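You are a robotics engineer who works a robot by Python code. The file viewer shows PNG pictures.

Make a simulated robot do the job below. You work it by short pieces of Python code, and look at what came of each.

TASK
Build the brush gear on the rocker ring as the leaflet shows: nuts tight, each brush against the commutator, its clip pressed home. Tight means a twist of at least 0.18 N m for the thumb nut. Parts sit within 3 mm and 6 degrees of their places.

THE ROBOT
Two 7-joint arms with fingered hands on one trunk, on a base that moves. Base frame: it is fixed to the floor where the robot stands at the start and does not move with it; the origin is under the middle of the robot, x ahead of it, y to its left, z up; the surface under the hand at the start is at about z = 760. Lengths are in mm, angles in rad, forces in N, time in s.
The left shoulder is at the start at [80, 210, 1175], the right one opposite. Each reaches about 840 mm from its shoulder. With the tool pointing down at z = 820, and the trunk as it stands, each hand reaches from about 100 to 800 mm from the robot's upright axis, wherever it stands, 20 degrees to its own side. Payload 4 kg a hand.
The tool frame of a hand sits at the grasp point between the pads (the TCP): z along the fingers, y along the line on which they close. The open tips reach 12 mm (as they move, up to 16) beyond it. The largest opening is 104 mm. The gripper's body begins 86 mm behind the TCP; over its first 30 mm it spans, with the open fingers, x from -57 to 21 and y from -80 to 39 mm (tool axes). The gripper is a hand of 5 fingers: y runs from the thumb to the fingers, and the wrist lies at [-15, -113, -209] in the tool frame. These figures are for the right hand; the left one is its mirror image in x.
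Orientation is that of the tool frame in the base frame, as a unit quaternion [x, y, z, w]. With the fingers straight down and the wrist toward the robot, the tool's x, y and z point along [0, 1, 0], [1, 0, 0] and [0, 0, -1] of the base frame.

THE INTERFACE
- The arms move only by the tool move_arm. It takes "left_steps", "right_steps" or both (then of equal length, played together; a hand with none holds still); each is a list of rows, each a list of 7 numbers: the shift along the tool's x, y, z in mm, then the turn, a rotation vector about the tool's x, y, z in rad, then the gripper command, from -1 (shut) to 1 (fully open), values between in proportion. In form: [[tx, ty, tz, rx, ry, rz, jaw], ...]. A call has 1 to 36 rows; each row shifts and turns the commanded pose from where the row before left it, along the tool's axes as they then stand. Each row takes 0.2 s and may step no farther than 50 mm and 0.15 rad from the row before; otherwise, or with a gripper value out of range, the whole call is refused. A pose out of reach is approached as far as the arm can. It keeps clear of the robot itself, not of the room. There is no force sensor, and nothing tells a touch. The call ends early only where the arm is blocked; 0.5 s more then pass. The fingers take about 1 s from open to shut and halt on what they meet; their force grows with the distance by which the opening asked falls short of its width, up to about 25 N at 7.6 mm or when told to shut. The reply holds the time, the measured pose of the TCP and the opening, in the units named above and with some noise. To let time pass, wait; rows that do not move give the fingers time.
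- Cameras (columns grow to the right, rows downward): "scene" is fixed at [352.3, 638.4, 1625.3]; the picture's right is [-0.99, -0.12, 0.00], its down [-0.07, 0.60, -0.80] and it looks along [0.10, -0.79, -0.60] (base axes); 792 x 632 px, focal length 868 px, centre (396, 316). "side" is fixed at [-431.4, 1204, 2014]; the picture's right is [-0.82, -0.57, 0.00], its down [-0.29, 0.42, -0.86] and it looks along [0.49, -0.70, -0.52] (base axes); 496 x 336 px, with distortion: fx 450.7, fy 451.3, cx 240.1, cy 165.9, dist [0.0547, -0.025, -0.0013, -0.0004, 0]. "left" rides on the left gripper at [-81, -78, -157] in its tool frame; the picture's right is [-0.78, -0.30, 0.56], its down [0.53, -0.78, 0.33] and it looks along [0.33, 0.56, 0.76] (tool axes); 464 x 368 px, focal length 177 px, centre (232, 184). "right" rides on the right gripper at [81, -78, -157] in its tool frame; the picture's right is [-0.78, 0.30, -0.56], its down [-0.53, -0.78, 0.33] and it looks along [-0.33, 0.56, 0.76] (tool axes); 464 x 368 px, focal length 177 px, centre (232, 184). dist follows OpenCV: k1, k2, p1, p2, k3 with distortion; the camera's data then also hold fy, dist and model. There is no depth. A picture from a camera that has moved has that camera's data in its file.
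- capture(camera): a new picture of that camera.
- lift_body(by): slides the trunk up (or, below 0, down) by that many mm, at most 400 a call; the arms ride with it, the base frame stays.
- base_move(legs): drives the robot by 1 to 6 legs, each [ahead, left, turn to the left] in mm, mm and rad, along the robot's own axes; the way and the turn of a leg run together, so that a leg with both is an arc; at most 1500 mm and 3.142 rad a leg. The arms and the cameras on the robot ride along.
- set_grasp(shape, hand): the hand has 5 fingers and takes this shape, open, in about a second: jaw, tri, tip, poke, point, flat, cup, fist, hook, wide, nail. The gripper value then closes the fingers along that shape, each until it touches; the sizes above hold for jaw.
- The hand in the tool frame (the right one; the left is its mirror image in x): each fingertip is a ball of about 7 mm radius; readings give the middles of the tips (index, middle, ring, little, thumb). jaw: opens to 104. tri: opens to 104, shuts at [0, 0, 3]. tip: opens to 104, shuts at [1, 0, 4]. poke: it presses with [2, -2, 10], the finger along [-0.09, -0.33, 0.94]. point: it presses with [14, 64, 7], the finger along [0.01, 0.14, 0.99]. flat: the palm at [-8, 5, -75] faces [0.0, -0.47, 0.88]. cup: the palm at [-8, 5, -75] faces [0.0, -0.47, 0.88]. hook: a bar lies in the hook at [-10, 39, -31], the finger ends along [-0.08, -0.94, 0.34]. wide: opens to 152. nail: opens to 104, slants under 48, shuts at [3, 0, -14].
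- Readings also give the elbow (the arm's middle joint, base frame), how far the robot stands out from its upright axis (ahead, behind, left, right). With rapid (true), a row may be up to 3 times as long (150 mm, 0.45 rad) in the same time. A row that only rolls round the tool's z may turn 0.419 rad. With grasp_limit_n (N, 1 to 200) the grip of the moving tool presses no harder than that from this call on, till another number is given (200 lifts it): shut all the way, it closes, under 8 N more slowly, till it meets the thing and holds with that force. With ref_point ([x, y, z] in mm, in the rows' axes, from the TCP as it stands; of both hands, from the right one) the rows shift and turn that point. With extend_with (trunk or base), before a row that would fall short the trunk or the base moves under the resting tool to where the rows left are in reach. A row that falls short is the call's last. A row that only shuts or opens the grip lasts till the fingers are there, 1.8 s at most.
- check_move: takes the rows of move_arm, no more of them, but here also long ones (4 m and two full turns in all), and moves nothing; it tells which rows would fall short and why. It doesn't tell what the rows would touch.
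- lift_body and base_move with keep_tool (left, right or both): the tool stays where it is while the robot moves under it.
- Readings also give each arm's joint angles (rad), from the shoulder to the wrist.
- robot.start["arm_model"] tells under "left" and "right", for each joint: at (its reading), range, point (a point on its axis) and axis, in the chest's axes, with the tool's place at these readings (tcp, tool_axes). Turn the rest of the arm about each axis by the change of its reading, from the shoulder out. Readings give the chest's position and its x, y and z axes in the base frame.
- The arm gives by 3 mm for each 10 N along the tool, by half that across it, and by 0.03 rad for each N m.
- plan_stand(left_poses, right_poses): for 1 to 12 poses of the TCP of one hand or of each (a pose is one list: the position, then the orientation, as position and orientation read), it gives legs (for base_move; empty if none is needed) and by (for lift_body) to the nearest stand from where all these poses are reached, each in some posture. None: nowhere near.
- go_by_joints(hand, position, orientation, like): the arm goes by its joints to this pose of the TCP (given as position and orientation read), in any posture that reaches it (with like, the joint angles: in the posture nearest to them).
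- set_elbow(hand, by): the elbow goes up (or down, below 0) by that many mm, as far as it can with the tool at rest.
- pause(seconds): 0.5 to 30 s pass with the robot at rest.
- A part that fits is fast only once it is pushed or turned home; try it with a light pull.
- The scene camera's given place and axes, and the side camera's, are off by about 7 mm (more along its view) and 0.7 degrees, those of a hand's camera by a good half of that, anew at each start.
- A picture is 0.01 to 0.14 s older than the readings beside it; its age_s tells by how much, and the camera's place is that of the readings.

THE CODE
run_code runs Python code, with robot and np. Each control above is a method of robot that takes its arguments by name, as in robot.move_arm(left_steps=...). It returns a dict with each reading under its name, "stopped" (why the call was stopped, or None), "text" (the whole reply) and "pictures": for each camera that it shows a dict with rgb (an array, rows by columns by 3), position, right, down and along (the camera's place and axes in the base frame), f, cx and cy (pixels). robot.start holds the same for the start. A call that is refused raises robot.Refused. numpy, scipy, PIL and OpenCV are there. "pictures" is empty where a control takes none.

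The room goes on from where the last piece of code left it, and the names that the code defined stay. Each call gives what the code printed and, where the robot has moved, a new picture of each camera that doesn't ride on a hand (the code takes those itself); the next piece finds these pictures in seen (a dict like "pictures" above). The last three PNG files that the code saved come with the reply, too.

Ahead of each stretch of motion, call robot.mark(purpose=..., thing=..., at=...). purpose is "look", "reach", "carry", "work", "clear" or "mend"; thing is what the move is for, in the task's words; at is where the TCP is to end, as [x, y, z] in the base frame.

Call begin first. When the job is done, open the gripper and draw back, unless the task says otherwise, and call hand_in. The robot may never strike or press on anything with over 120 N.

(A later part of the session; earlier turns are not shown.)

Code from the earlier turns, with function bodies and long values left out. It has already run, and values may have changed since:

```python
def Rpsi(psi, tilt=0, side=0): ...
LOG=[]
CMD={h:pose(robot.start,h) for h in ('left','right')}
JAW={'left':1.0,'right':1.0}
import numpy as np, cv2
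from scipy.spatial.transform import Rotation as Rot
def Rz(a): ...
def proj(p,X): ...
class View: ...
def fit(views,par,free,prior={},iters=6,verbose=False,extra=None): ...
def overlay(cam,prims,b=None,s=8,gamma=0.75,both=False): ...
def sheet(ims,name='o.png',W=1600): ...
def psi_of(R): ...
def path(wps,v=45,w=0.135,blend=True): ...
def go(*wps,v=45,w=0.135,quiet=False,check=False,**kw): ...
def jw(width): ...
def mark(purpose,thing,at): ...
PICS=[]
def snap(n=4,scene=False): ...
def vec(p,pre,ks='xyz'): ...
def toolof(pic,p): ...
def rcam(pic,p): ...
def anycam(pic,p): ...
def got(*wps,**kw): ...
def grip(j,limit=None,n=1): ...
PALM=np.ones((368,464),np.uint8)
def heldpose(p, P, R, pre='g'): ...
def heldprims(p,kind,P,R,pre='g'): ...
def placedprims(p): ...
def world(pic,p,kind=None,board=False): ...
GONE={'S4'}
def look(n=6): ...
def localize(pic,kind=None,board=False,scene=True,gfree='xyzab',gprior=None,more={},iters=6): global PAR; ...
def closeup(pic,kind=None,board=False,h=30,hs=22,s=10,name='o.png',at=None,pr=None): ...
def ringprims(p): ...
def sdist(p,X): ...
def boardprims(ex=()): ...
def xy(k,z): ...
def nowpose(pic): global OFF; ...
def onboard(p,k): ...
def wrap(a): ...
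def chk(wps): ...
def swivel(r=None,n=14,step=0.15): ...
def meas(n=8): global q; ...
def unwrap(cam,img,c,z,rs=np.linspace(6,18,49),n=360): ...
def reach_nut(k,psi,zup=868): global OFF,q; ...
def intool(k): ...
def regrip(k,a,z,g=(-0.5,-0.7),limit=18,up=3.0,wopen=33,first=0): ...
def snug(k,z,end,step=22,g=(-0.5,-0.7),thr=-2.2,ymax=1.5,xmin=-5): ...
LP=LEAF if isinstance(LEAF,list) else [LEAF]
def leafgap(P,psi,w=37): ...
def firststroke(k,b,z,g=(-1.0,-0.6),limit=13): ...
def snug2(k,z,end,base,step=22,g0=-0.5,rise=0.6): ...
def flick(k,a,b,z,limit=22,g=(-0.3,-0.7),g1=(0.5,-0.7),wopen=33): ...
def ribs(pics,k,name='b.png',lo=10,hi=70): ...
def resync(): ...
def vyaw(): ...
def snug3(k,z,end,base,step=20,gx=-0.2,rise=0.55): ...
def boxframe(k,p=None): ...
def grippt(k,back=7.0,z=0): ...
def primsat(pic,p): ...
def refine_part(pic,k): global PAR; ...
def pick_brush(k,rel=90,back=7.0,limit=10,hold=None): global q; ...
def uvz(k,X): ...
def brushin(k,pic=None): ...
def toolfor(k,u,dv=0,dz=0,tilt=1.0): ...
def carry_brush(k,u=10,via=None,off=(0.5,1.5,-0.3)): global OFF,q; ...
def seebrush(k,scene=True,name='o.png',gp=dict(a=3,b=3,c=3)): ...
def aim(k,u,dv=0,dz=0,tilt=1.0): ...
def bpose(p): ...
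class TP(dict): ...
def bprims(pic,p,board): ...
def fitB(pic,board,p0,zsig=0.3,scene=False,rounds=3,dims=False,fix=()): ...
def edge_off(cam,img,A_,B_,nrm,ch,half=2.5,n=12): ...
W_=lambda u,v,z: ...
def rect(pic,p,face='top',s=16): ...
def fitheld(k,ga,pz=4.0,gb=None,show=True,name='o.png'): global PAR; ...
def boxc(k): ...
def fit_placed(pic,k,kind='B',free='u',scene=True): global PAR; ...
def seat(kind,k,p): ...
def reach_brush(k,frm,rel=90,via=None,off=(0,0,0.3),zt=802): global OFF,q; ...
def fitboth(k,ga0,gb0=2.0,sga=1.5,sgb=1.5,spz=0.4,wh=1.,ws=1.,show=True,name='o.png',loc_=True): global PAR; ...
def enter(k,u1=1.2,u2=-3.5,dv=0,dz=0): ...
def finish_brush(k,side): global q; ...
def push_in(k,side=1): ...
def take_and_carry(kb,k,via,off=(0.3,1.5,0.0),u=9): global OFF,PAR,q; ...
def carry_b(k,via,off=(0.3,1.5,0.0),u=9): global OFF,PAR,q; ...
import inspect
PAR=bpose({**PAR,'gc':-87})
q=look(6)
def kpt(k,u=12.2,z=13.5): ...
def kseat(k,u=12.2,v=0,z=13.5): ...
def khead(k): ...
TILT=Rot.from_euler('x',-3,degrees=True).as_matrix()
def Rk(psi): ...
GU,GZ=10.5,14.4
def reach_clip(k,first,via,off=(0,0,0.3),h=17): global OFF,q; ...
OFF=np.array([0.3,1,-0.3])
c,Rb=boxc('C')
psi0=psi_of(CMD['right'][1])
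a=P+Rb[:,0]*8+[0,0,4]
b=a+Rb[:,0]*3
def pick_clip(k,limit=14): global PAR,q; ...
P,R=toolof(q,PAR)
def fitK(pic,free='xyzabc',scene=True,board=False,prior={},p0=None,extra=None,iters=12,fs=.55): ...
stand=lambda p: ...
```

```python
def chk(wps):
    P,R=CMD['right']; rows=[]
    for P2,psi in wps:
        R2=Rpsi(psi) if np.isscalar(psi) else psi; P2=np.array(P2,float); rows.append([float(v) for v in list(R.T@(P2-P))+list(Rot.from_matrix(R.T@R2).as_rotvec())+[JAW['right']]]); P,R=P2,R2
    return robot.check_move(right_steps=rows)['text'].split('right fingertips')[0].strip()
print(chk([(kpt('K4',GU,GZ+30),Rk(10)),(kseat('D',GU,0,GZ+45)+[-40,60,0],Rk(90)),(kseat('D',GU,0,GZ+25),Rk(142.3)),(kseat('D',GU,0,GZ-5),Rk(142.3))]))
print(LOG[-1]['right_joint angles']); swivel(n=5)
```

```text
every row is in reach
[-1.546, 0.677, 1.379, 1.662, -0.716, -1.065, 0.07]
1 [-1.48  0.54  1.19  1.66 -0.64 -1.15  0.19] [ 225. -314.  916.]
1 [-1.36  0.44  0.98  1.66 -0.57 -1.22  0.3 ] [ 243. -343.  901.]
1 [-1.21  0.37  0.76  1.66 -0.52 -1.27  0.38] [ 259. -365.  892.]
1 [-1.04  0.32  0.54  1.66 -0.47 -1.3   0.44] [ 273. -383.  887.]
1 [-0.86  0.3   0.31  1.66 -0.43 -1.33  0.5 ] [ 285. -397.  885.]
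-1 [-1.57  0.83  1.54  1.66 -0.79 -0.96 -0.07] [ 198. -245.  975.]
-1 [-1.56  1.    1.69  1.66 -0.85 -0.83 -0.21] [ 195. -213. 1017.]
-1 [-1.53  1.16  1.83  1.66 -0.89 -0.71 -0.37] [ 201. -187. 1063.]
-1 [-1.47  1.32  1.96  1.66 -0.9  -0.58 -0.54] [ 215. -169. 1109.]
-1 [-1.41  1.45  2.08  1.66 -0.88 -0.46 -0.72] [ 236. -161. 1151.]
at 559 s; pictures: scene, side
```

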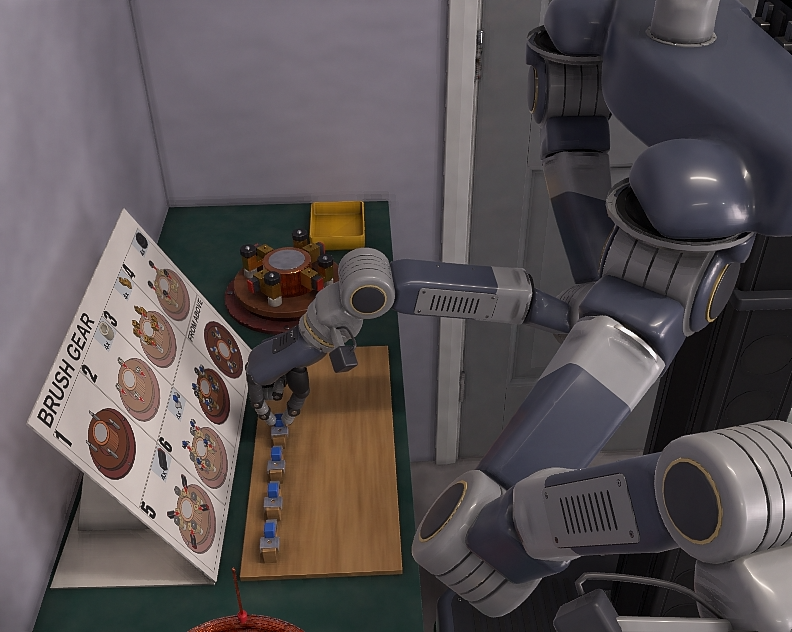

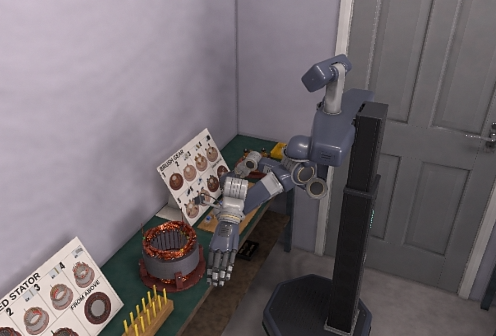

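```python
def ktool(k,u=0,v=0,z=0,p=None,dyaw=0):
    """true tool pose that puts the held clip's hole at (u,v,z) from its seat, level"""
    p=p or PAR; t,R=seat('K',k,p); t=t+R@[u,v,z]; R=R@Rz(dyaw); g,Rg=heldpose(p,np.zeros(3),np.eye(3)); Rt=R@Rg.T
    return t-Rt@g,Rt
def kin(k,pic=None,p=None,say=True):
    pic=pic or q; p=p or PAR; t,R=seat('K',k,p); th,Rh=heldpose(p,*toolof(pic,p)); d=R.T@(th-t); Q=R.T@Rh
    ang=np.degrees([np.arcsin(Q[2,1]),-np.arcsin(Q[2,0]),np.arctan2(Q[1,0],Q[0,0])]); ball=d+Q@[p['k_pu'],0,-p['k_pz']]
    if say: print('hole',d,'roll(+v up), nose-up, yaw',ang,'ball',ball)
    return d,ang
def clipgap(P,R,prims):
    t_,Rp=heldpose(PAR,P,R); X=np.array([t_+Rp@np.array(a) for a in ([-8,11,-7],[-8,-11,-7],[8,11,-7],[8,-11,-7],[34,6,-15],[34,-6,-15],[28,0,-17],[24,0,-13],[0,0,0],[18,0,0])])
    return min(sdist(o,X).min() for o in prims)
def carry_clip(k,via,off=(0.3,1.0,0.0),u=3.5,z=16,d=None):
    global PAR,q,OFF
    P,R=nowpose(q); Pt,Rt=ktool(k,u,0,z); mark('carry','clip',ktool(k)[0]); R0=CMD['right'][1]; psi0=psi_of(R0); psi=psi_of(Rt); d=wrap(psi-psi0) if d is None else d
    Ps=P-OFF+np.array(off); OFF=np.array(off,float); via=np.array(via,float); top=Pt.copy(); top[2]=896; m2=via+(top-via)*0.88
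    wps=[(Ps+[0,0,9],R0,None,9),(Ps+[1,-6,30],Rk(psi0+np.sign(d)*3),None,20),(via,Rk(psi0+0.5*d),None,38),(m2,Rk(psi0+0.95*d),None,36),(Pt+[0,0,22],Rt,None,18),(Pt+[0,0,6],Rt,None,16),(Pt,Rt,None,6)]
    ps,js=path([(np.array(w[0])-OFF,)+tuple(w[1:]) for w in wps]); prims=placedprims(PAR)+boardprims()+LP+ringprims(PAR)
    gaps=[clipgap(p_+OFF,R_,prims) for p_,R_ in ps]; lg=min(min(leafgap(p_,R_,10)) for p_,R_ in ps)
    print(len(ps),'clip gap',np.round(gaps),'leaflet',lg); assert min(gaps[:-2])>5 and lg>10
    r=got(*wps,check=True); print(r['right_fingertips'],r['right_joint angles'],r['right_width'])
    q=look(10)
carry_clip('D',(650,-340,890))
localize(q,'K',gfree=''); PAR=fitK(q,'xyc'); kin('D')
closeup(q,'K',at=kseat('D',6,0,8),h=38,hs=28)
```

```text
21 clip gap [20. 31. 49. 57. 57. 57. 58. 58. 60. 61. 58. 54. 50. 47. 32. 24. 23. 21. 20. 10.  6.] leaflet 47.5
t=564.1 P=[ 718.5 -476.1  865.2] psi=140.8 w=6.5 err=[-0.85 -0.58  0.29] rot=[0.13 0.03 0.01]
[[1.7, 8.6, 4.3], [-7.5, -2.4, -59.3], [-25.4, -4.9, -64.8], [-36.5, -5.3, -70.7], [-0.2, -11.1, 3.0]] [0.485, 1.321, -1.237, 0.368, 1.644, -1.976, -2.354] 6.5
tool [ 719.97 -474.62  865.78] -reading [1.47 1.48 0.58] -cmd [0.62 0.9  0.87] rot-cmd [ 0.26  0.04 -0.09]
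held in tool [ 9.1  -1.07 15.68] [ -0.34   2.81 -88.52] world [ 714.37 -481.86  850.09] up [ 0.04 -0.26] u-heading 52.2
g [ 9.08 -0.8  15.68] [ -0.34   2.81 -87.05] world [ 714.18 -481.67  850.11] roll/pitch(nose up) [ 0.18 -0.19] head 53.7 {'gx': 0.04, 'gy': 0.04, 'gc': 0.18}
hole [ 3.7   0.02 16.85] roll(+v up), nose-up, yaw [ 0.18 -0.19  1.38] ball [31.73  0.73  3.95]
at 564 s; pictures: scene, side, o.png
```

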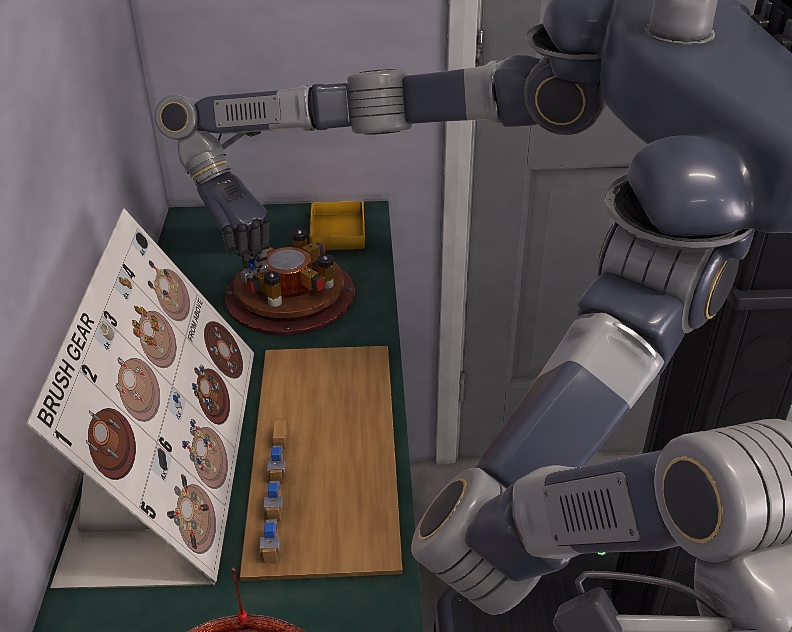

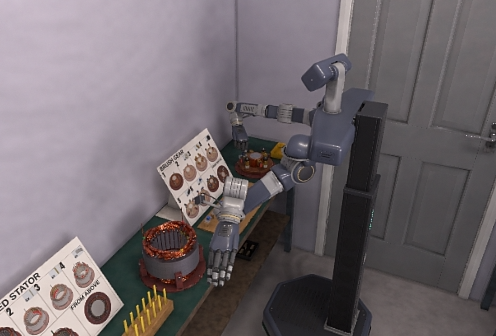

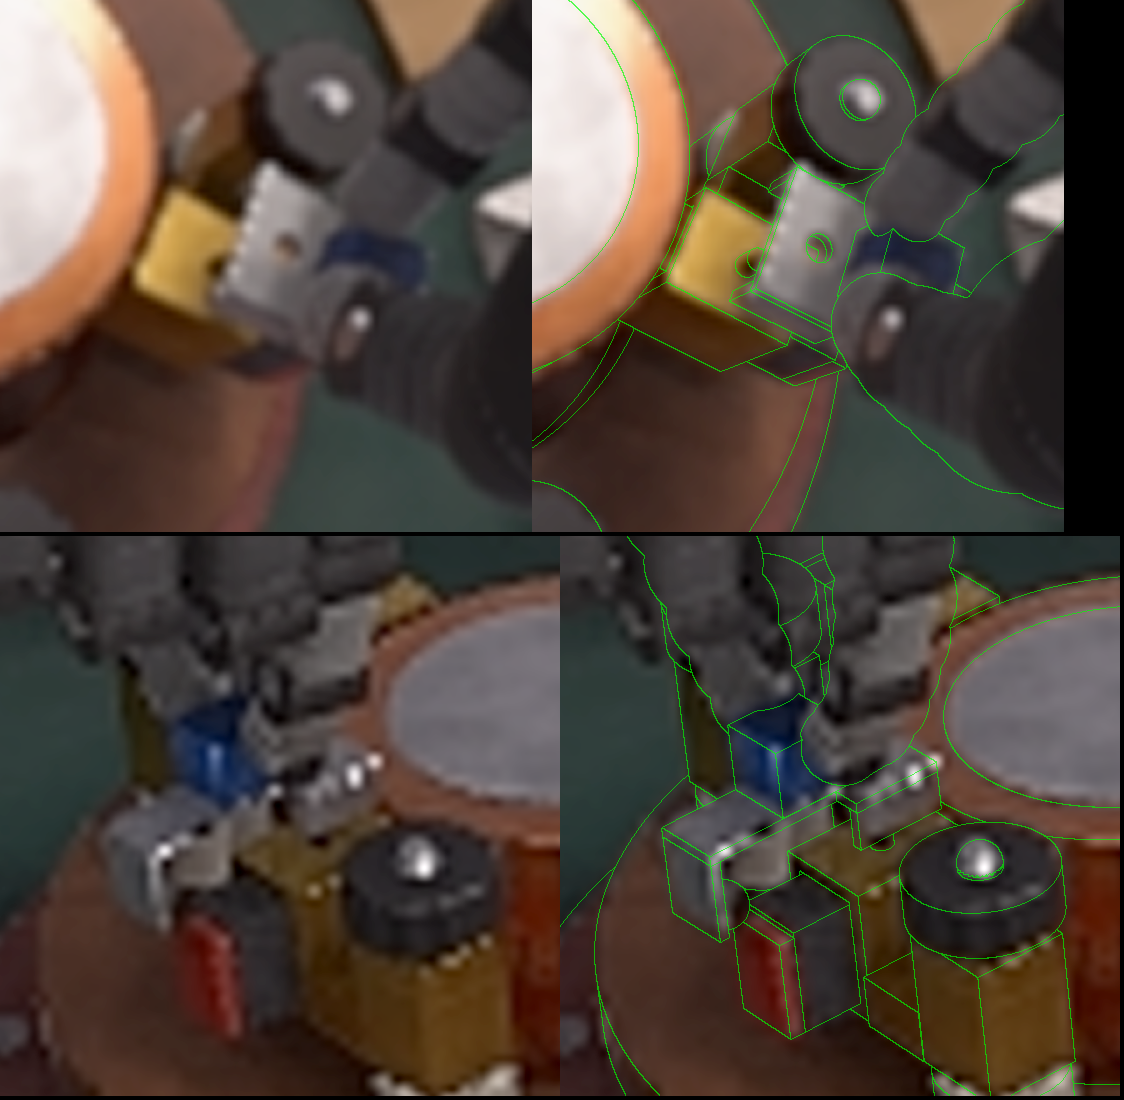

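```python
PAR['k_d']=12.6
p1=fitK(q); kin('D',p=p1)
p2=fitK(q,'xyzac',p0={**PAR,'gb':3.0}); kin('D',p=p2)
p3=fitK(q,'xyzac',p0={**PAR,'gb':3.0},scene=False); kin('D',p=p3)
ims=[]
for cam,hh,X in ((rcam(q,PAR),22,kseat('D',3,0,12)),(anycam(q['scene'],PAR),19,kseat('D',14,0,12))):
    c=proj(cam,X).astype(int); ims.append(overlay(cam,world(q,p1,'K'),(c[0]-hh,c[1]-hh,c[0]+hh,c[1]+hh),int(330/hh),both=True,gamma=.7))
sheet(ims)
```

```text
g [ 9.19 -1.04 14.56] [  1.91   2.79 -87.38] world [ 714.34 -481.94  851.21] roll/pitch(nose up) [0.32 2.06] head 53.4 {'gx': 0.04, 'gy': 0.05, 'gz': 0.09, 'ga': 0.31, 'gb': 0.34, 'gc': 0.18}
hole [ 3.58 -0.27 17.96] roll(+v up), nose-up, yaw [0.32 2.06 1.11] ball [31.09  0.33  3.97]
g [ 9.29 -1.17 14.43] [  2.88   3.   -87.64] world [ 714.38 -482.11  851.33] roll/pitch(nose up) [0.13 3.04] head 53.2 {'gx': 0.04, 'gy': 0.05, 'gz': 0.08, 'ga': 0.31, 'gc': 0.19}
hole [ 3.47 -0.41 18.08] roll(+v up), nose-up, yaw [0.13 3.04 0.87] ball [30.74  0.03  3.61]
g [ 9.22 -0.83 15.07] [  6.85   3.   -86.75] world [ 714.14 -481.82  850.71] roll/pitch(nose up) [0.41 7.  ] head 54.2 {'gx': 0.1, 'gy': 0.11, 'gz': 0.23, 'ga': 0.48, 'gc': 0.27}
hole [ 3.55 -0.04 17.46] roll(+v up), nose-up, yaw [0.41 7.   1.89] ball [29.74  0.92  1.14]
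at 564 s; pictures: o.png
```

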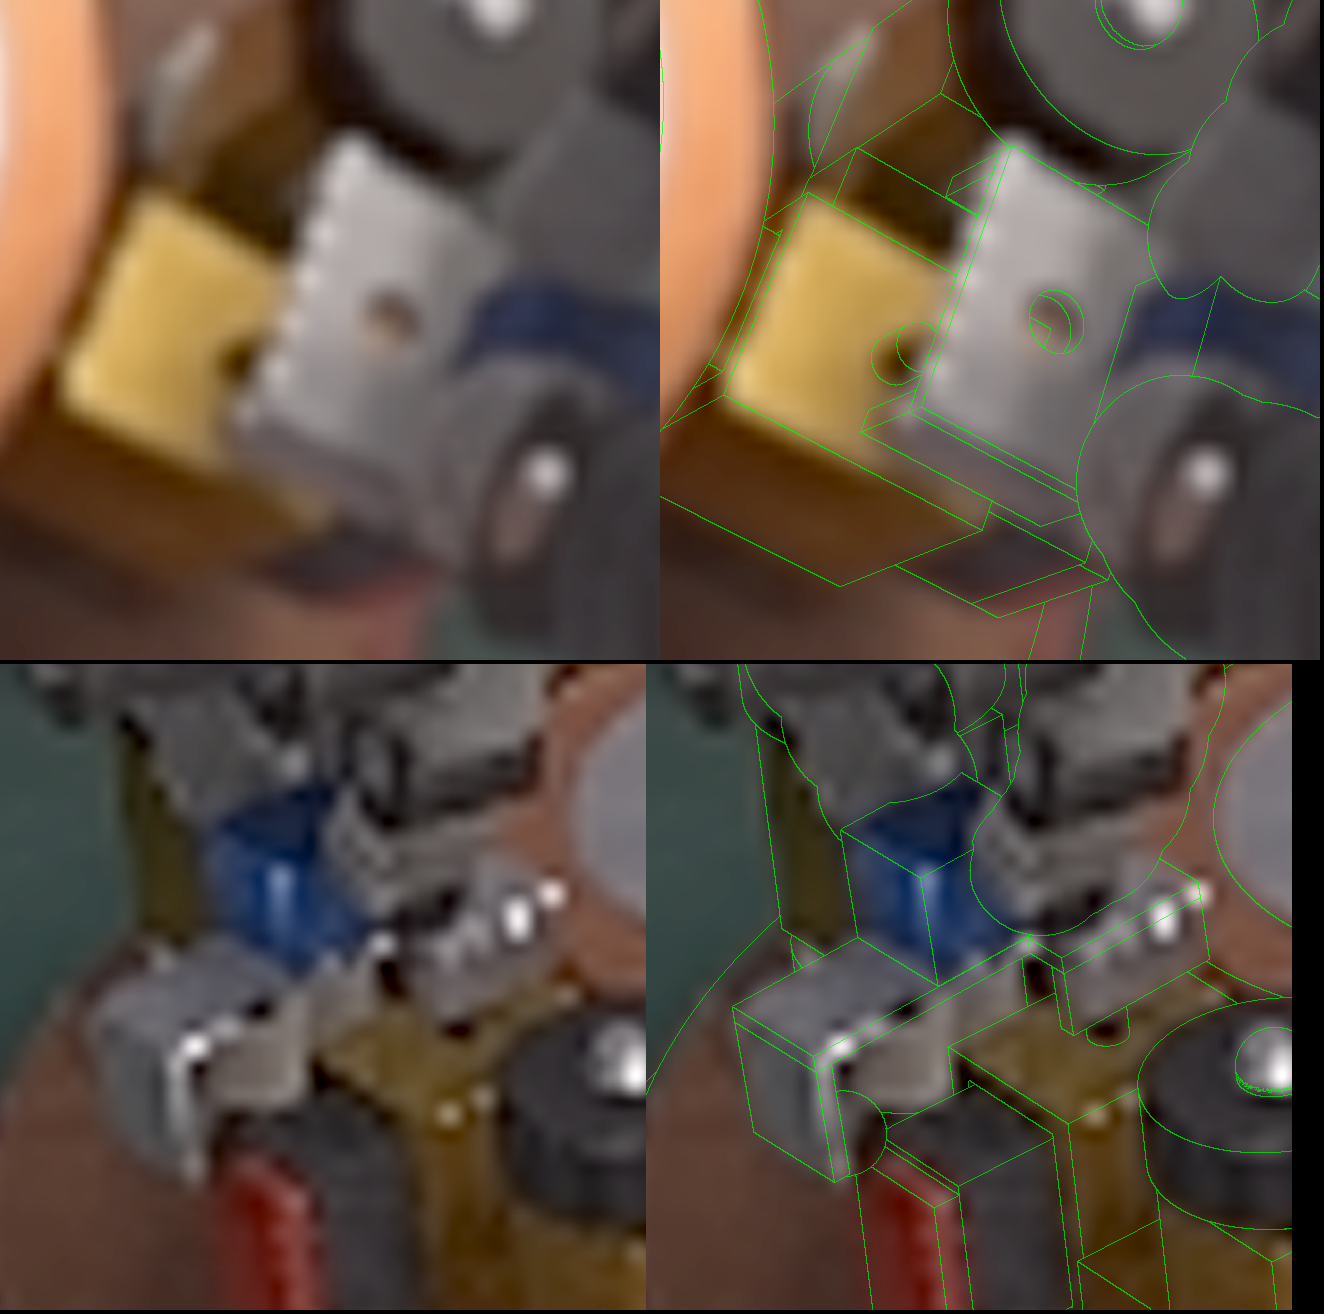

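```python
def kaim(k,u=0,v=0,z=0,dyaw=0):
    P,R=toolof(q,PAR); Pt,Rt=ktool(k,u,v,z,dyaw=dyaw); Pc,Rc=q['cmd']
    return Pc+(Pt-P),Rt@R.T@Rc
def kshow(k,p=None,name='o.png',kind='K'):
    ims=[]; p=p or PAR
    for cam,hh,X in ((rcam(q,p),24,kseat(k,3,0,4)),(anycam(q['scene'],p),21,kseat(k,12,0,4))):
        c=proj(cam,X).astype(int); ims.append(overlay(cam,world(q,p,kind),(c[0]-hh,c[1]-hh,c[0]+hh,c[1]+hh),int(300/hh),both=True,gamma=.7))
    sheet(ims,name)
PAR=fitK(q,'xyc',p0={**PAR,'gz':15.0,'ga':1.9,'gb':3.0}); kin('D')
Pm,Rn=kaim('D',3.0,0,8.6); go((Pm,Rn,None,5),w=0.03,check=True); print(LOG[-1]['right_joint angles'])
q=look(10); localize(q,'K',gfree=''); p1=fitK(q,'xyzac'); kin('D',p=p1); PAR=fitK(q,'xyc'); kin('D'); kshow('D')
```

```text
g [ 9.01 -0.91 15.  ] [  1.9    3.   -87.44] world [ 714.33 -481.71  850.78] roll/pitch(nose up) [0.1  2.06] head 53.3 {'gx': 0.03, 'gy': 0.04, 'gc': 0.17}
hole [ 3.76 -0.13 17.53] roll(+v up), nose-up, yaw [0.1  2.06 1.04] ball [31.27  0.4   3.53]
t=565.4 P=[ 719.1 -478.4  856.2] psi=140.1 w=7.9 err=[ 0.54 -1.83 -0.1 ] rot=[ 0.03 -0.21  0.22]
[0.524, 1.293, -1.222, 0.415, 1.646, -1.941, -2.353]
tool [ 720.06 -475.24  856.72] -reading [0.96 3.16 0.52] -cmd [1.51 1.33 0.42] rot-cmd [ 0.39 -0.22  0.15]
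held in tool [ 9.01 -0.91 15.  ] [  1.9    3.   -87.44] world [ 714.75 -481.79  841.37] up [-0.26 -0.13] u-heading 52.5
g [ 9.19 -0.51 14.15] [  2.7    3.   -91.01] world [ 714.34 -481.72  842.23] roll/pitch(nose up) [-0.13  0.54] head 49.0 {'gx': 0.05, 'gy': 0.06, 'gz': 0.08, 'ga': 0.33, 'gc': 0.21}
hole [ 3.75 -0.14  8.98] roll(+v up), nose-up, yaw [-0.13  0.54 -3.31] ball [31.58 -1.78 -4.28]
g [ 9.17 -0.4  15.  ] [  1.9    3.   -90.91] world [ 714.26 -481.59  841.38] roll/pitch(nose up) [-0.11 -0.27] head 49.1 {'gx': 0.04, 'gy': 0.05, 'gc': 0.18}
hole [3.81 0.01 8.13] roll(+v up), nose-up, yaw [-0.11 -0.27 -3.23] ball [31.83 -1.6  -4.74]
at 565 s; pictures: scene, side, o.png
```

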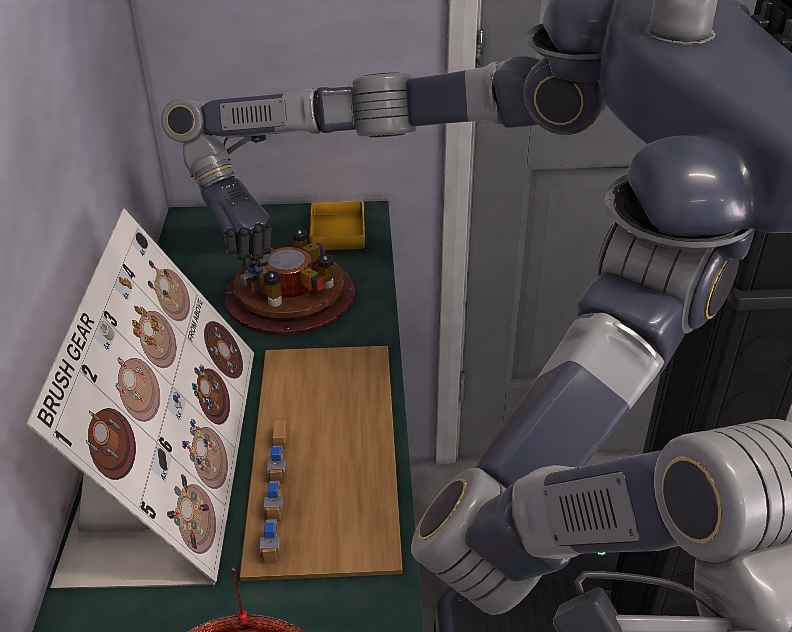

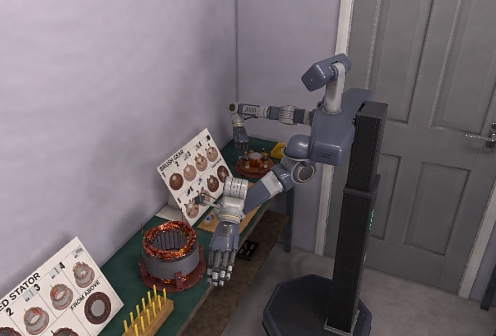

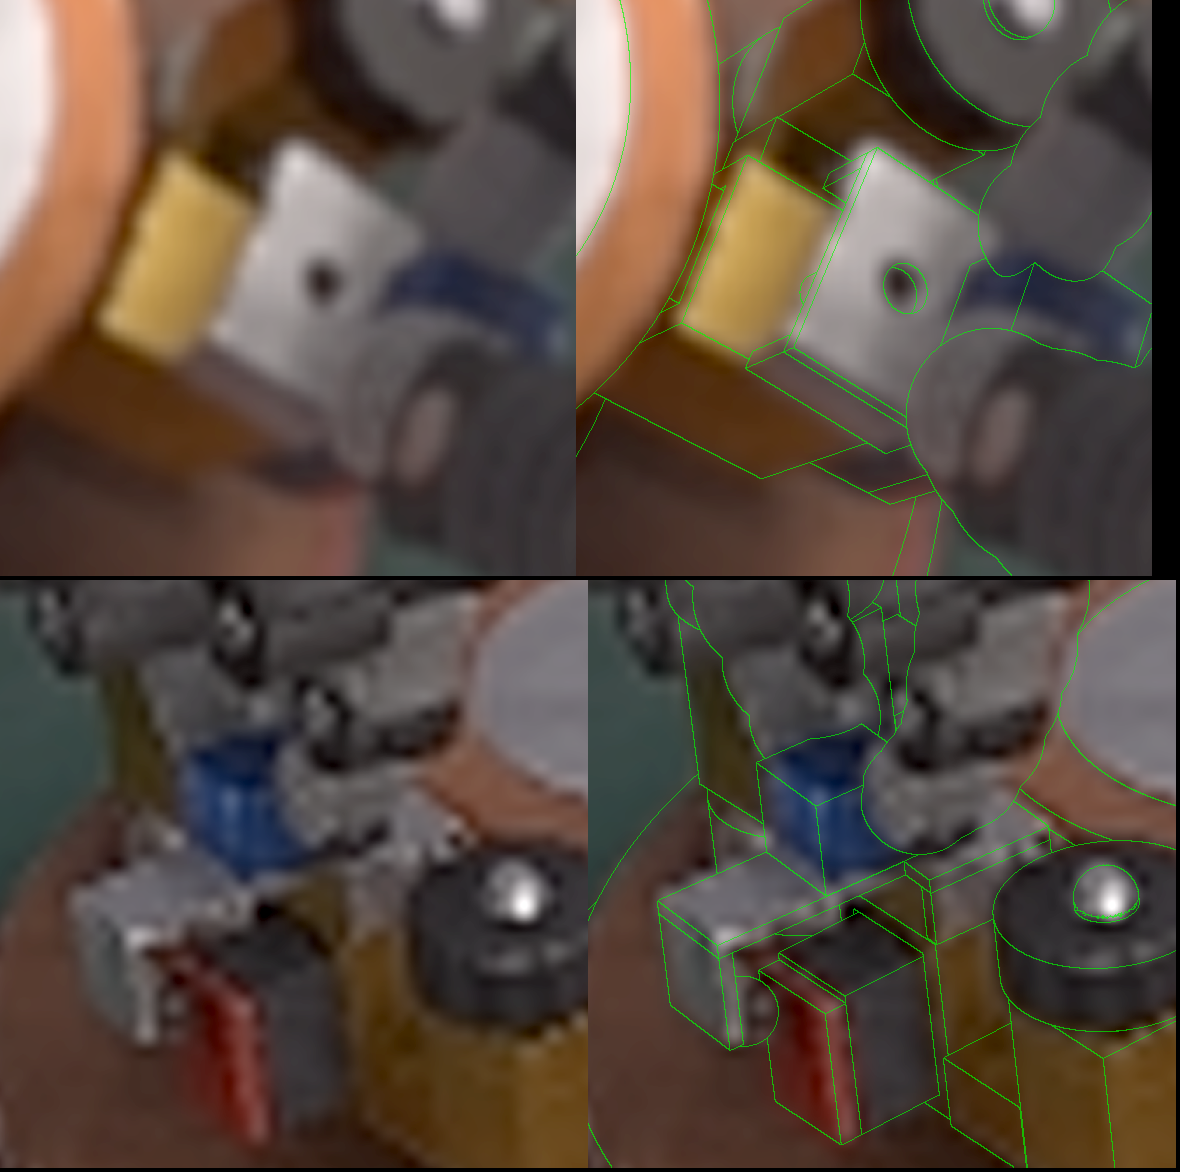

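```python
for pic in PICS[-4:]: print(pic['name'],pic['reading'].get('time'),np.array(pic['reading']['right_fingertips'])[[0,4]].tolist(),pic['reading']['right_width'])
for i in range(5):
    r=robot.capture(camera='right'); print(r.get('time'),np.array(r['right_fingertips'])[[0,4]].tolist(),r['right_width'])
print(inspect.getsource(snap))
```

```text
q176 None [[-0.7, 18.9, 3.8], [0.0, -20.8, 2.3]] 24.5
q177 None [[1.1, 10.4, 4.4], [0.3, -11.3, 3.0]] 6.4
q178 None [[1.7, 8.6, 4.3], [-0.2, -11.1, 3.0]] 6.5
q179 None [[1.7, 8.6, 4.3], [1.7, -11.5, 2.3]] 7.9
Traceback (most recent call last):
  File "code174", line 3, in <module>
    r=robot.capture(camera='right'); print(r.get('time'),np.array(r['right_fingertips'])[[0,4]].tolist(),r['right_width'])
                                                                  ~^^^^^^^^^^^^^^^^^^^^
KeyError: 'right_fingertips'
at 565 s; pictures: none, as the robot has not moved
```

```python
PAR=fitK(q,'xyc',p0={**PAR,'gz':14.6,'ga':2.3,'gb':3.0}); kin('D')
Pm,Rn=kaim('D',3.0,0.0,5.7); Pa,_=kaim('D',3.2,0.0,8.2); go((Pa,Rn,None,3),(Pm,Rn,None,2),w=0.04,check=True)
print(np.array(LOG[-1]['right_fingertips'])[[0,4]].tolist())
q=look(10); localize(q,'K',gfree=''); p1=fitK(q,'xyzabc'); kin('D',p=p1); PAR=fitK(q,'xyc'); kin('D'); kshow('D')
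```

```text
g [ 9.15 -0.39 14.6 ] [  2.3    3.   -90.92] world [ 714.26 -481.59  841.79] roll/pitch(nose up) [-0.12  0.13] head 49.1 {'gx': 0.04, 'gy': 0.04, 'gc': 0.19}
hole [3.81 0.   8.53] roll(+v up), nose-up, yaw [-0.12  0.13 -3.23] ball [31.73 -1.6  -4.53]
t=566.3 P=[ 718.2 -477.4  853.2] psi=143.0 w=7.7 err=[ 0.5  -0.46 -0.29] rot=[-0.12 -0.04 -0.08]
[[1.7, 8.6, 4.3], [1.7, -11.5, 2.3]]
tool [ 719.86 -475.    854.38] -reading [1.66 2.4  1.18] -cmd [2.16 1.94 0.89] rot-cmd [ 0.14 -0.04 -0.11]
held in tool [ 9.15 -0.39 14.6 ] [  2.3    3.   -90.92] world [ 714.35 -481.67  839.47] up [0.16 0.26] u-heading 52.0
g [ 9.42 -0.87 14.05] [  2.51   2.27 -90.79] world [ 714.59 -482.2   839.98] roll/pitch(nose up) [0.7  0.53] head 52.2 {'gx': 0.06, 'gy': 0.06, 'gz': 0.08, 'ga': 0.34, 'gb': 0.29, 'gc': 0.22}
hole [ 3.53 -0.63  6.73] roll(+v up), nose-up, yaw [ 0.7   0.53 -0.1 ] ball [31.41 -0.52 -6.52]
g [ 9.99 -0.92 14.6 ] [  2.3   3.  -91.9] world [ 714.27 -482.65  839.41] roll/pitch(nose up) [-0.03  0.3 ] head 51.1 {'gx': 0.05, 'gy': 0.04, 'gc': 0.19}
hole [ 2.98 -0.65  6.16] roll(+v up), nose-up, yaw [-0.03  0.3  -1.23] ball [30.9  -1.26 -6.99]
at 566 s; pictures: scene, side, o.png
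```

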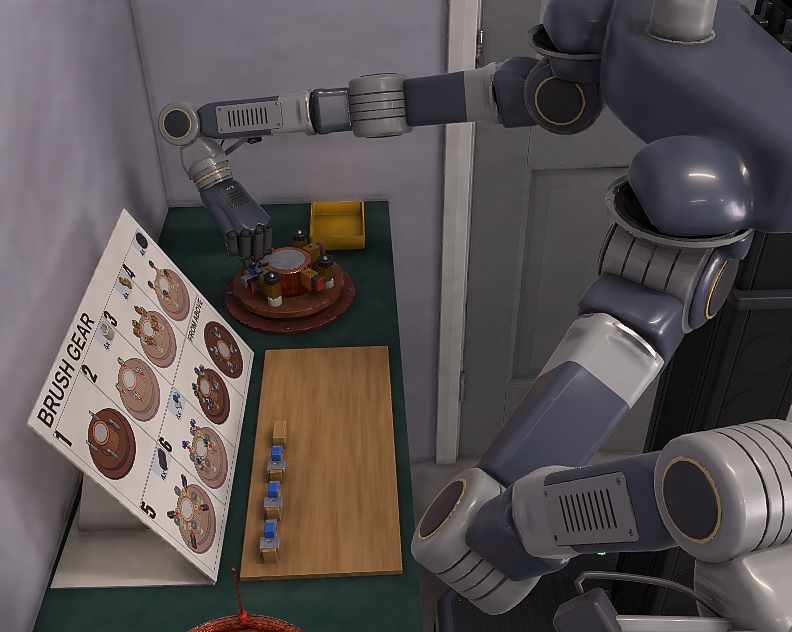

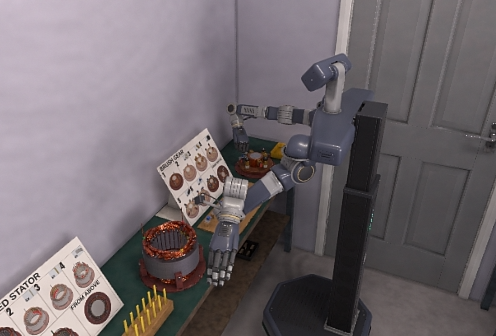

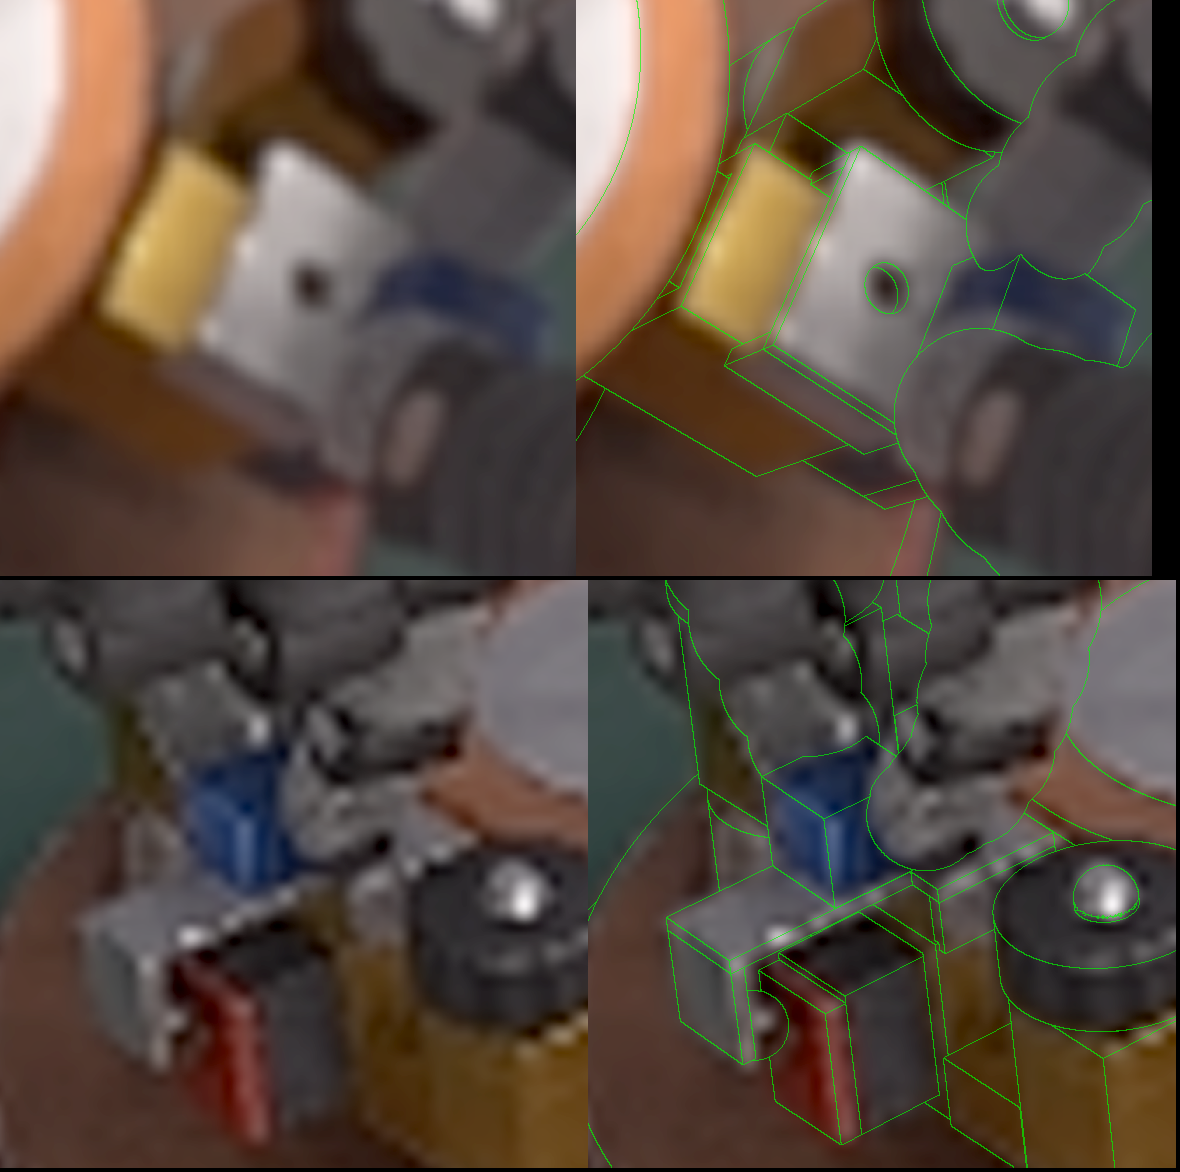

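```python
def handcmp(pics,p=None,name='o.png',h=20,s=13):
    p=p or PAR; ims=[]
    for pic in pics:
        cam=rcam(pic,p); P,R=toolof(pic,p); c=proj(cam,P+R@[8,-1,14]).astype(int)
        if not ims: b=(c[0]-h,c[1]-h,c[0]+h,c[1]+h)
        ims.append(overlay(cam,heldprims(p,'K',P,R),b,s,gamma=.7))
    sheet(ims,name)
handcmp(PICS[-3:],p1)
def holepx(pic,p,r=2.6):
    cam=rcam(pic,p); t,Rp=heldpose(p,*toolof(pic,p)); c=proj(cam,t+Rp@[0,0,.9]); I=np.asarray(cam['rgb'],float).sum(2)
    ys,xs=np.mgrid[int(c[1])-4:int(c[1])+5,int(c[0])-4:int(c[0])+5]; d=np.hypot(xs+.5-c[0],ys+.5-c[1]); a=I[ys,xs]; ring=(d>r)&(d<r+1.4)
    A=np.c_[np.ones(ring.sum()),xs[ring],ys[ring]]; co=np.linalg.lstsq(A,a[ring],rcond=None)[0]; w=np.clip(co[0]+co[1]*xs+co[2]*ys-a,0,None)*(d<=r)
    return np.array([(w*(xs+.5)).sum(),(w*(ys+.5)).sum()])/w.sum(),c
for pic in PICS[-4:]: print(pic['name'],holepx(pic,p1))
```

```text
q177 (array([216.42, 213.79]), array([217.16, 213.36]))
q178 (array([217.22, 212.85]), array([217.16, 213.36]))
q179 (array([216.88, 212.72]), array([217.16, 213.36]))
q180 (array([216.94, 212.92]), array([217.16, 213.36]))
at 566 s; pictures: o.png
```

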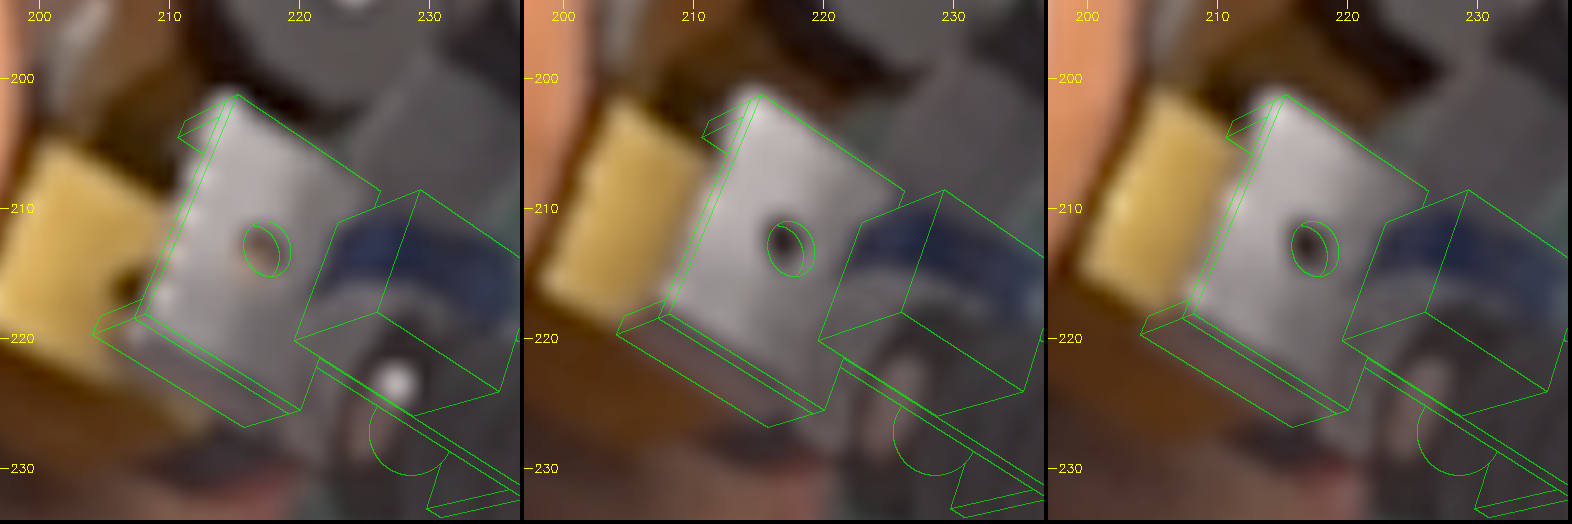

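```python
PAR=fitK(q,'xyc',p0={**p1,'gz':14.3,'gb':2.8},scene=False); d,ang=kin('D')
Pa,Rn=kaim('D',3.0,0.05,5.9); Pm,_=kaim('D',0.1,0.05,5.3); go((Pa,Rn,None,1.5),(Pm,Rn,None,1.5),w=0.04,check=True)
print(np.array(LOG[-1]['right_fingertips'])[[0,4]].tolist())
q=look(10); localize(q,'K',gfree=''); kin('D'); p1=fitK(q,'xyzabc'); kin('D',p=p1); p2=fitK(q,'xyc',scene=False); kin('D',p=p2); kshow('D',p1); print(holepx(q,PAR))
```

```text
g [ 9.35 -0.83 14.3 ] [  2.51   2.8  -90.74] world [ 714.59 -482.11  839.74] roll/pitch(nose up) [0.17 0.52] head 52.2 {'gx': 0.05, 'gy': 0.05, 'gc': 0.38}
hole [ 3.6  -0.58  6.49] roll(+v up), nose-up, yaw [ 0.17  0.52 -0.06] ball [31.48 -0.57 -6.77]
t=567.1 P=[ 714.5 -478.9  851.7] psi=142.9 w=7.7 err=[-0.44  0.5  -0.68] rot=[-0.06 -0.04 -0.27]
[[1.7, 8.6, 4.3], [0.1, -12.1, 2.1]]
tool [ 716.39 -477.27  852.29] -reading [1.89 1.63 0.59] -cmd [ 1.46  2.13 -0.08] rot-cmd [ 0.26 -0.07 -0.15]
held in tool [ 9.35 -0.83 14.3 ] [  2.51   2.8  -90.74] world [ 711.25 -484.27  837.56] up [-0.03 -0.11] u-heading 52.3
hole [-0.15  0.74  4.31] roll(+v up), nose-up, yaw [ 0.04 -0.11 -0.03] ball [27.87  0.73 -8.64]
g [ 8.77 -2.13 13.35] [  3.53   4.57 -87.94] world [ 712.65 -484.64  838.46] roll/pitch(nose up) [-1.69  0.97] head 55.0 {'gx': 0.07, 'gy': 0.07, 'gz': 0.11, 'ga': 0.4, 'gb': 0.35, 'gc': 0.24}
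hole [ 0.41 -0.59  5.21] roll(+v up), nose-up, yaw [-1.69  0.97  2.74] ball [28.17  0.35 -8.25]
g [ 8.35 -1.66 14.3 ] [  2.51   2.8  -87.23] world [ 712.51 -483.97  837.56] roll/pitch(nose up) [ 0.04 -0.11] head 55.8 {'gx': 0.04, 'gy': 0.05, 'gc': 0.34}
hole [ 0.86 -0.07  4.31] roll(+v up), nose-up, yaw [ 0.04 -0.11  3.47] ball [28.84  1.64 -8.64]
(array([217.39, 213.66]), array([217.11, 213.39]))
at 567 s; pictures: scene, side, o.png
```

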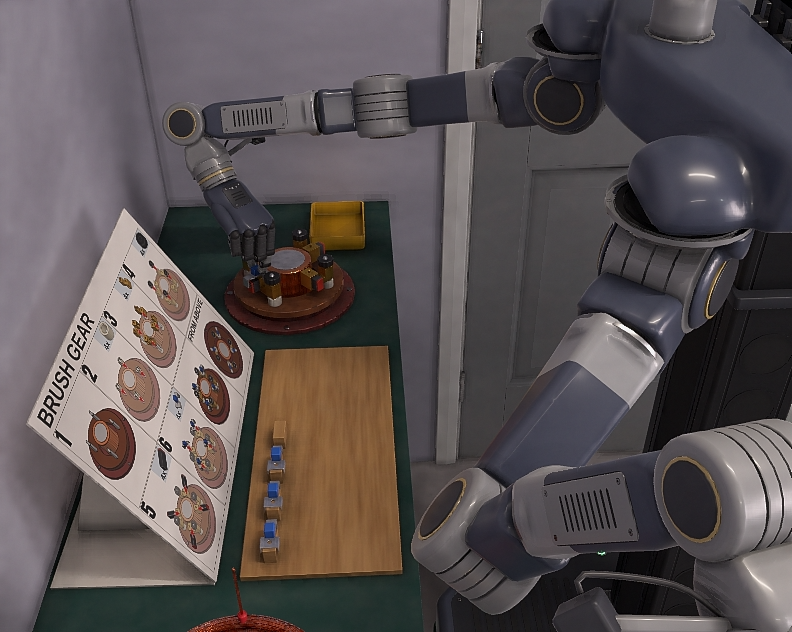

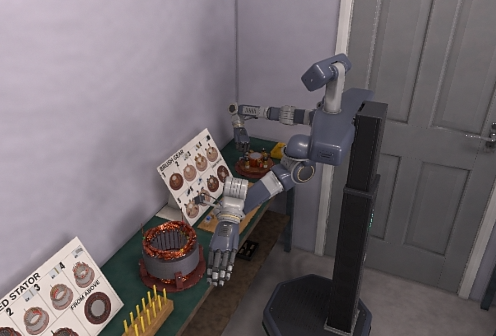

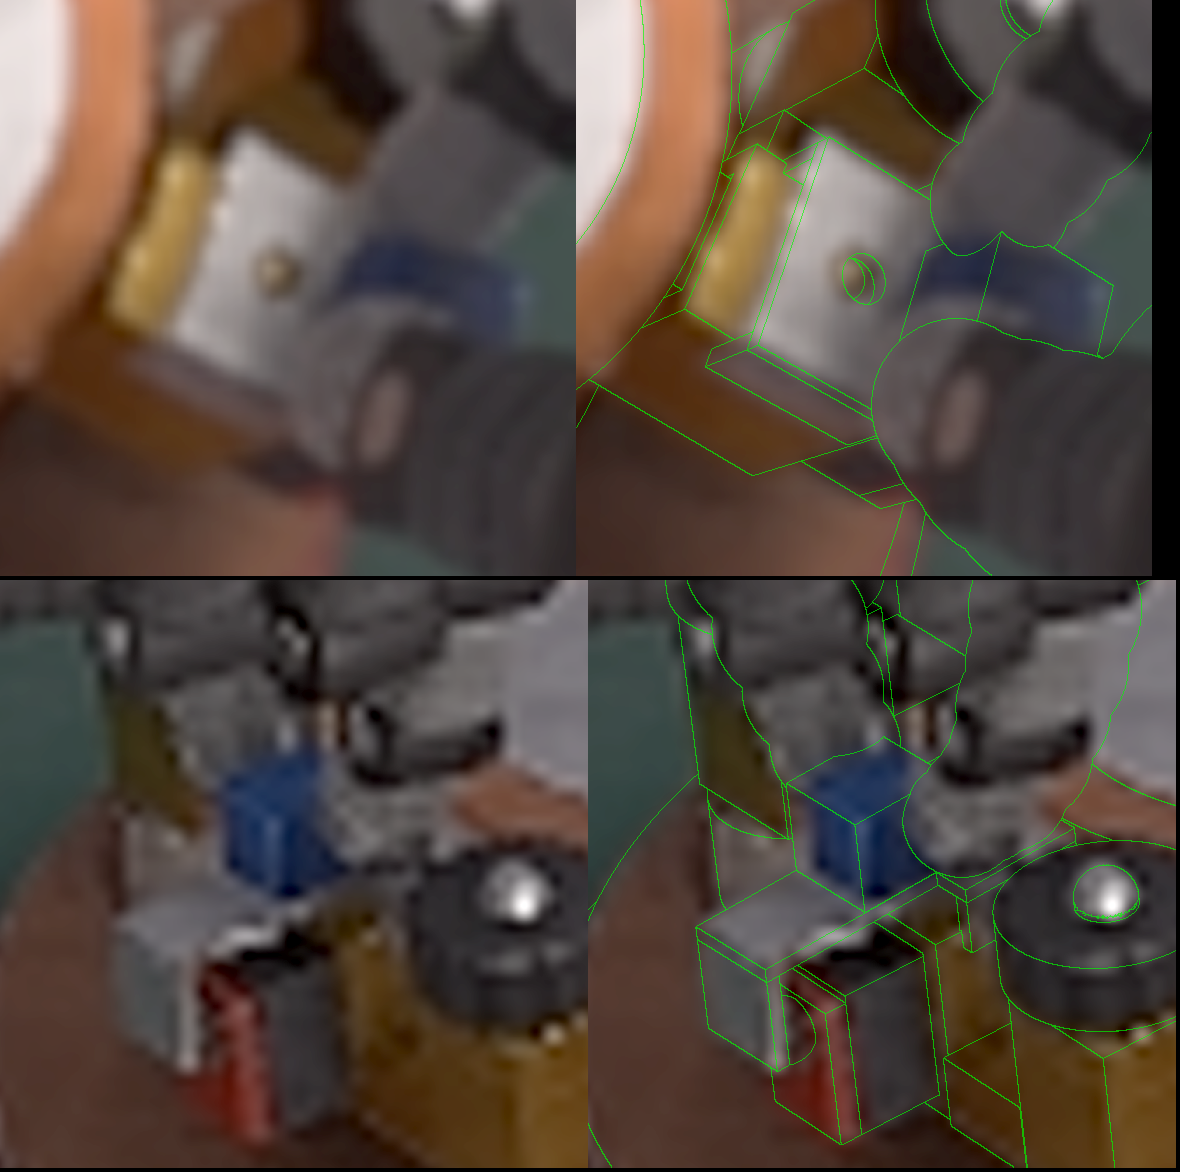

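```python
PAR=fitK(q,'xyc',p0={**PAR,'gz':13.9,'gb':3.3},scene=False); d,ang=kin('D')
mark('work','clip',ktool('D')[0])
Pa,Rn=kaim('D',0.2,-0.2,1.8,dyaw=0.7); print(Pa-CMD['right'][0]); go((Pa,Rn,None,1.6),w=0.04,check=True)
print(np.array(LOG[-1]['right_fingertips'])[[0,4]].tolist())
q=look(10); localize(q,'K',gfree=''); kin('D'); p1=fitK(q,'xyzabc'); kin('D',p=p1); p2=fitK(q,'xyc',scene=False); kin('D',p=p2); kshow('D',p1); print(holepx(q,PAR))
```

```text
g [ 8.18 -1.81 13.9 ] [  2.51   3.3  -87.03] world [ 712.74 -483.95  837.96] roll/pitch(nose up) [-0.46 -0.08] head 56.0 {'gx': 0.04, 'gy': 0.04, 'gc': 0.3}
hole [ 1.02 -0.24  4.71] roll(+v up), nose-up, yaw [-0.46 -0.08  3.66] ball [28.99  1.45 -8.25]
[-0.08 -0.87 -2.92]
t=567.9 P=[ 714.8 -479.3  848.6] psi=140.3 w=7.6 err=[-0.05  0.97 -0.86] rot=[-0.07  0.23  0.04]
[[1.7, 8.6, 4.3], [0.5, -11.0, 2.2]]
tool [ 716.72 -477.89  849.21] -reading [1.92 1.41 0.61] -cmd [ 1.87  2.39 -0.25] rot-cmd [0.19 0.15 0.11]
held in tool [ 8.18 -1.81 13.9 ] [  2.51   3.3  -87.03] world [ 712.59 -484.35  834.91] up [0.24 0.06] u-heading 53.3
hole [ 0.61 -0.37  1.66] roll(+v up), nose-up, yaw [0.15 0.19 0.96] ball [ 28.56   0.14 -11.44]
g [ 7.99 -1.72 13.94] [  0.3    4.14 -85.46] world [ 712.65 -484.14  834.88] roll/pitch(nose up) [-0.85 -1.96] head 54.8 {'gx': 0.06, 'gy': 0.06, 'gz': 0.09, 'ga': 0.33, 'gb': 0.38, 'gc': 0.24}
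hole [ 0.81 -0.28  1.63] roll(+v up), nose-up, yaw [-0.85 -1.96  2.46] ball [ 29.22   0.75 -10.4 ]
g [ 7.65 -1.9  13.9 ] [  2.51   3.3  -86.51] world [ 713.   -484.    834.93] roll/pitch(nose up) [0.15 0.19] head 53.8 {'gx': 0.04, 'gy': 0.06, 'gc': 0.31}
hole [ 1.14 -0.48  1.67] roll(+v up), nose-up, yaw [0.15 0.19 1.49] ball [ 29.08   0.28 -11.42]
(array([217.14, 214.11]), array([217.83, 214.58]))
at 568 s; pictures: scene, side, o.png
```

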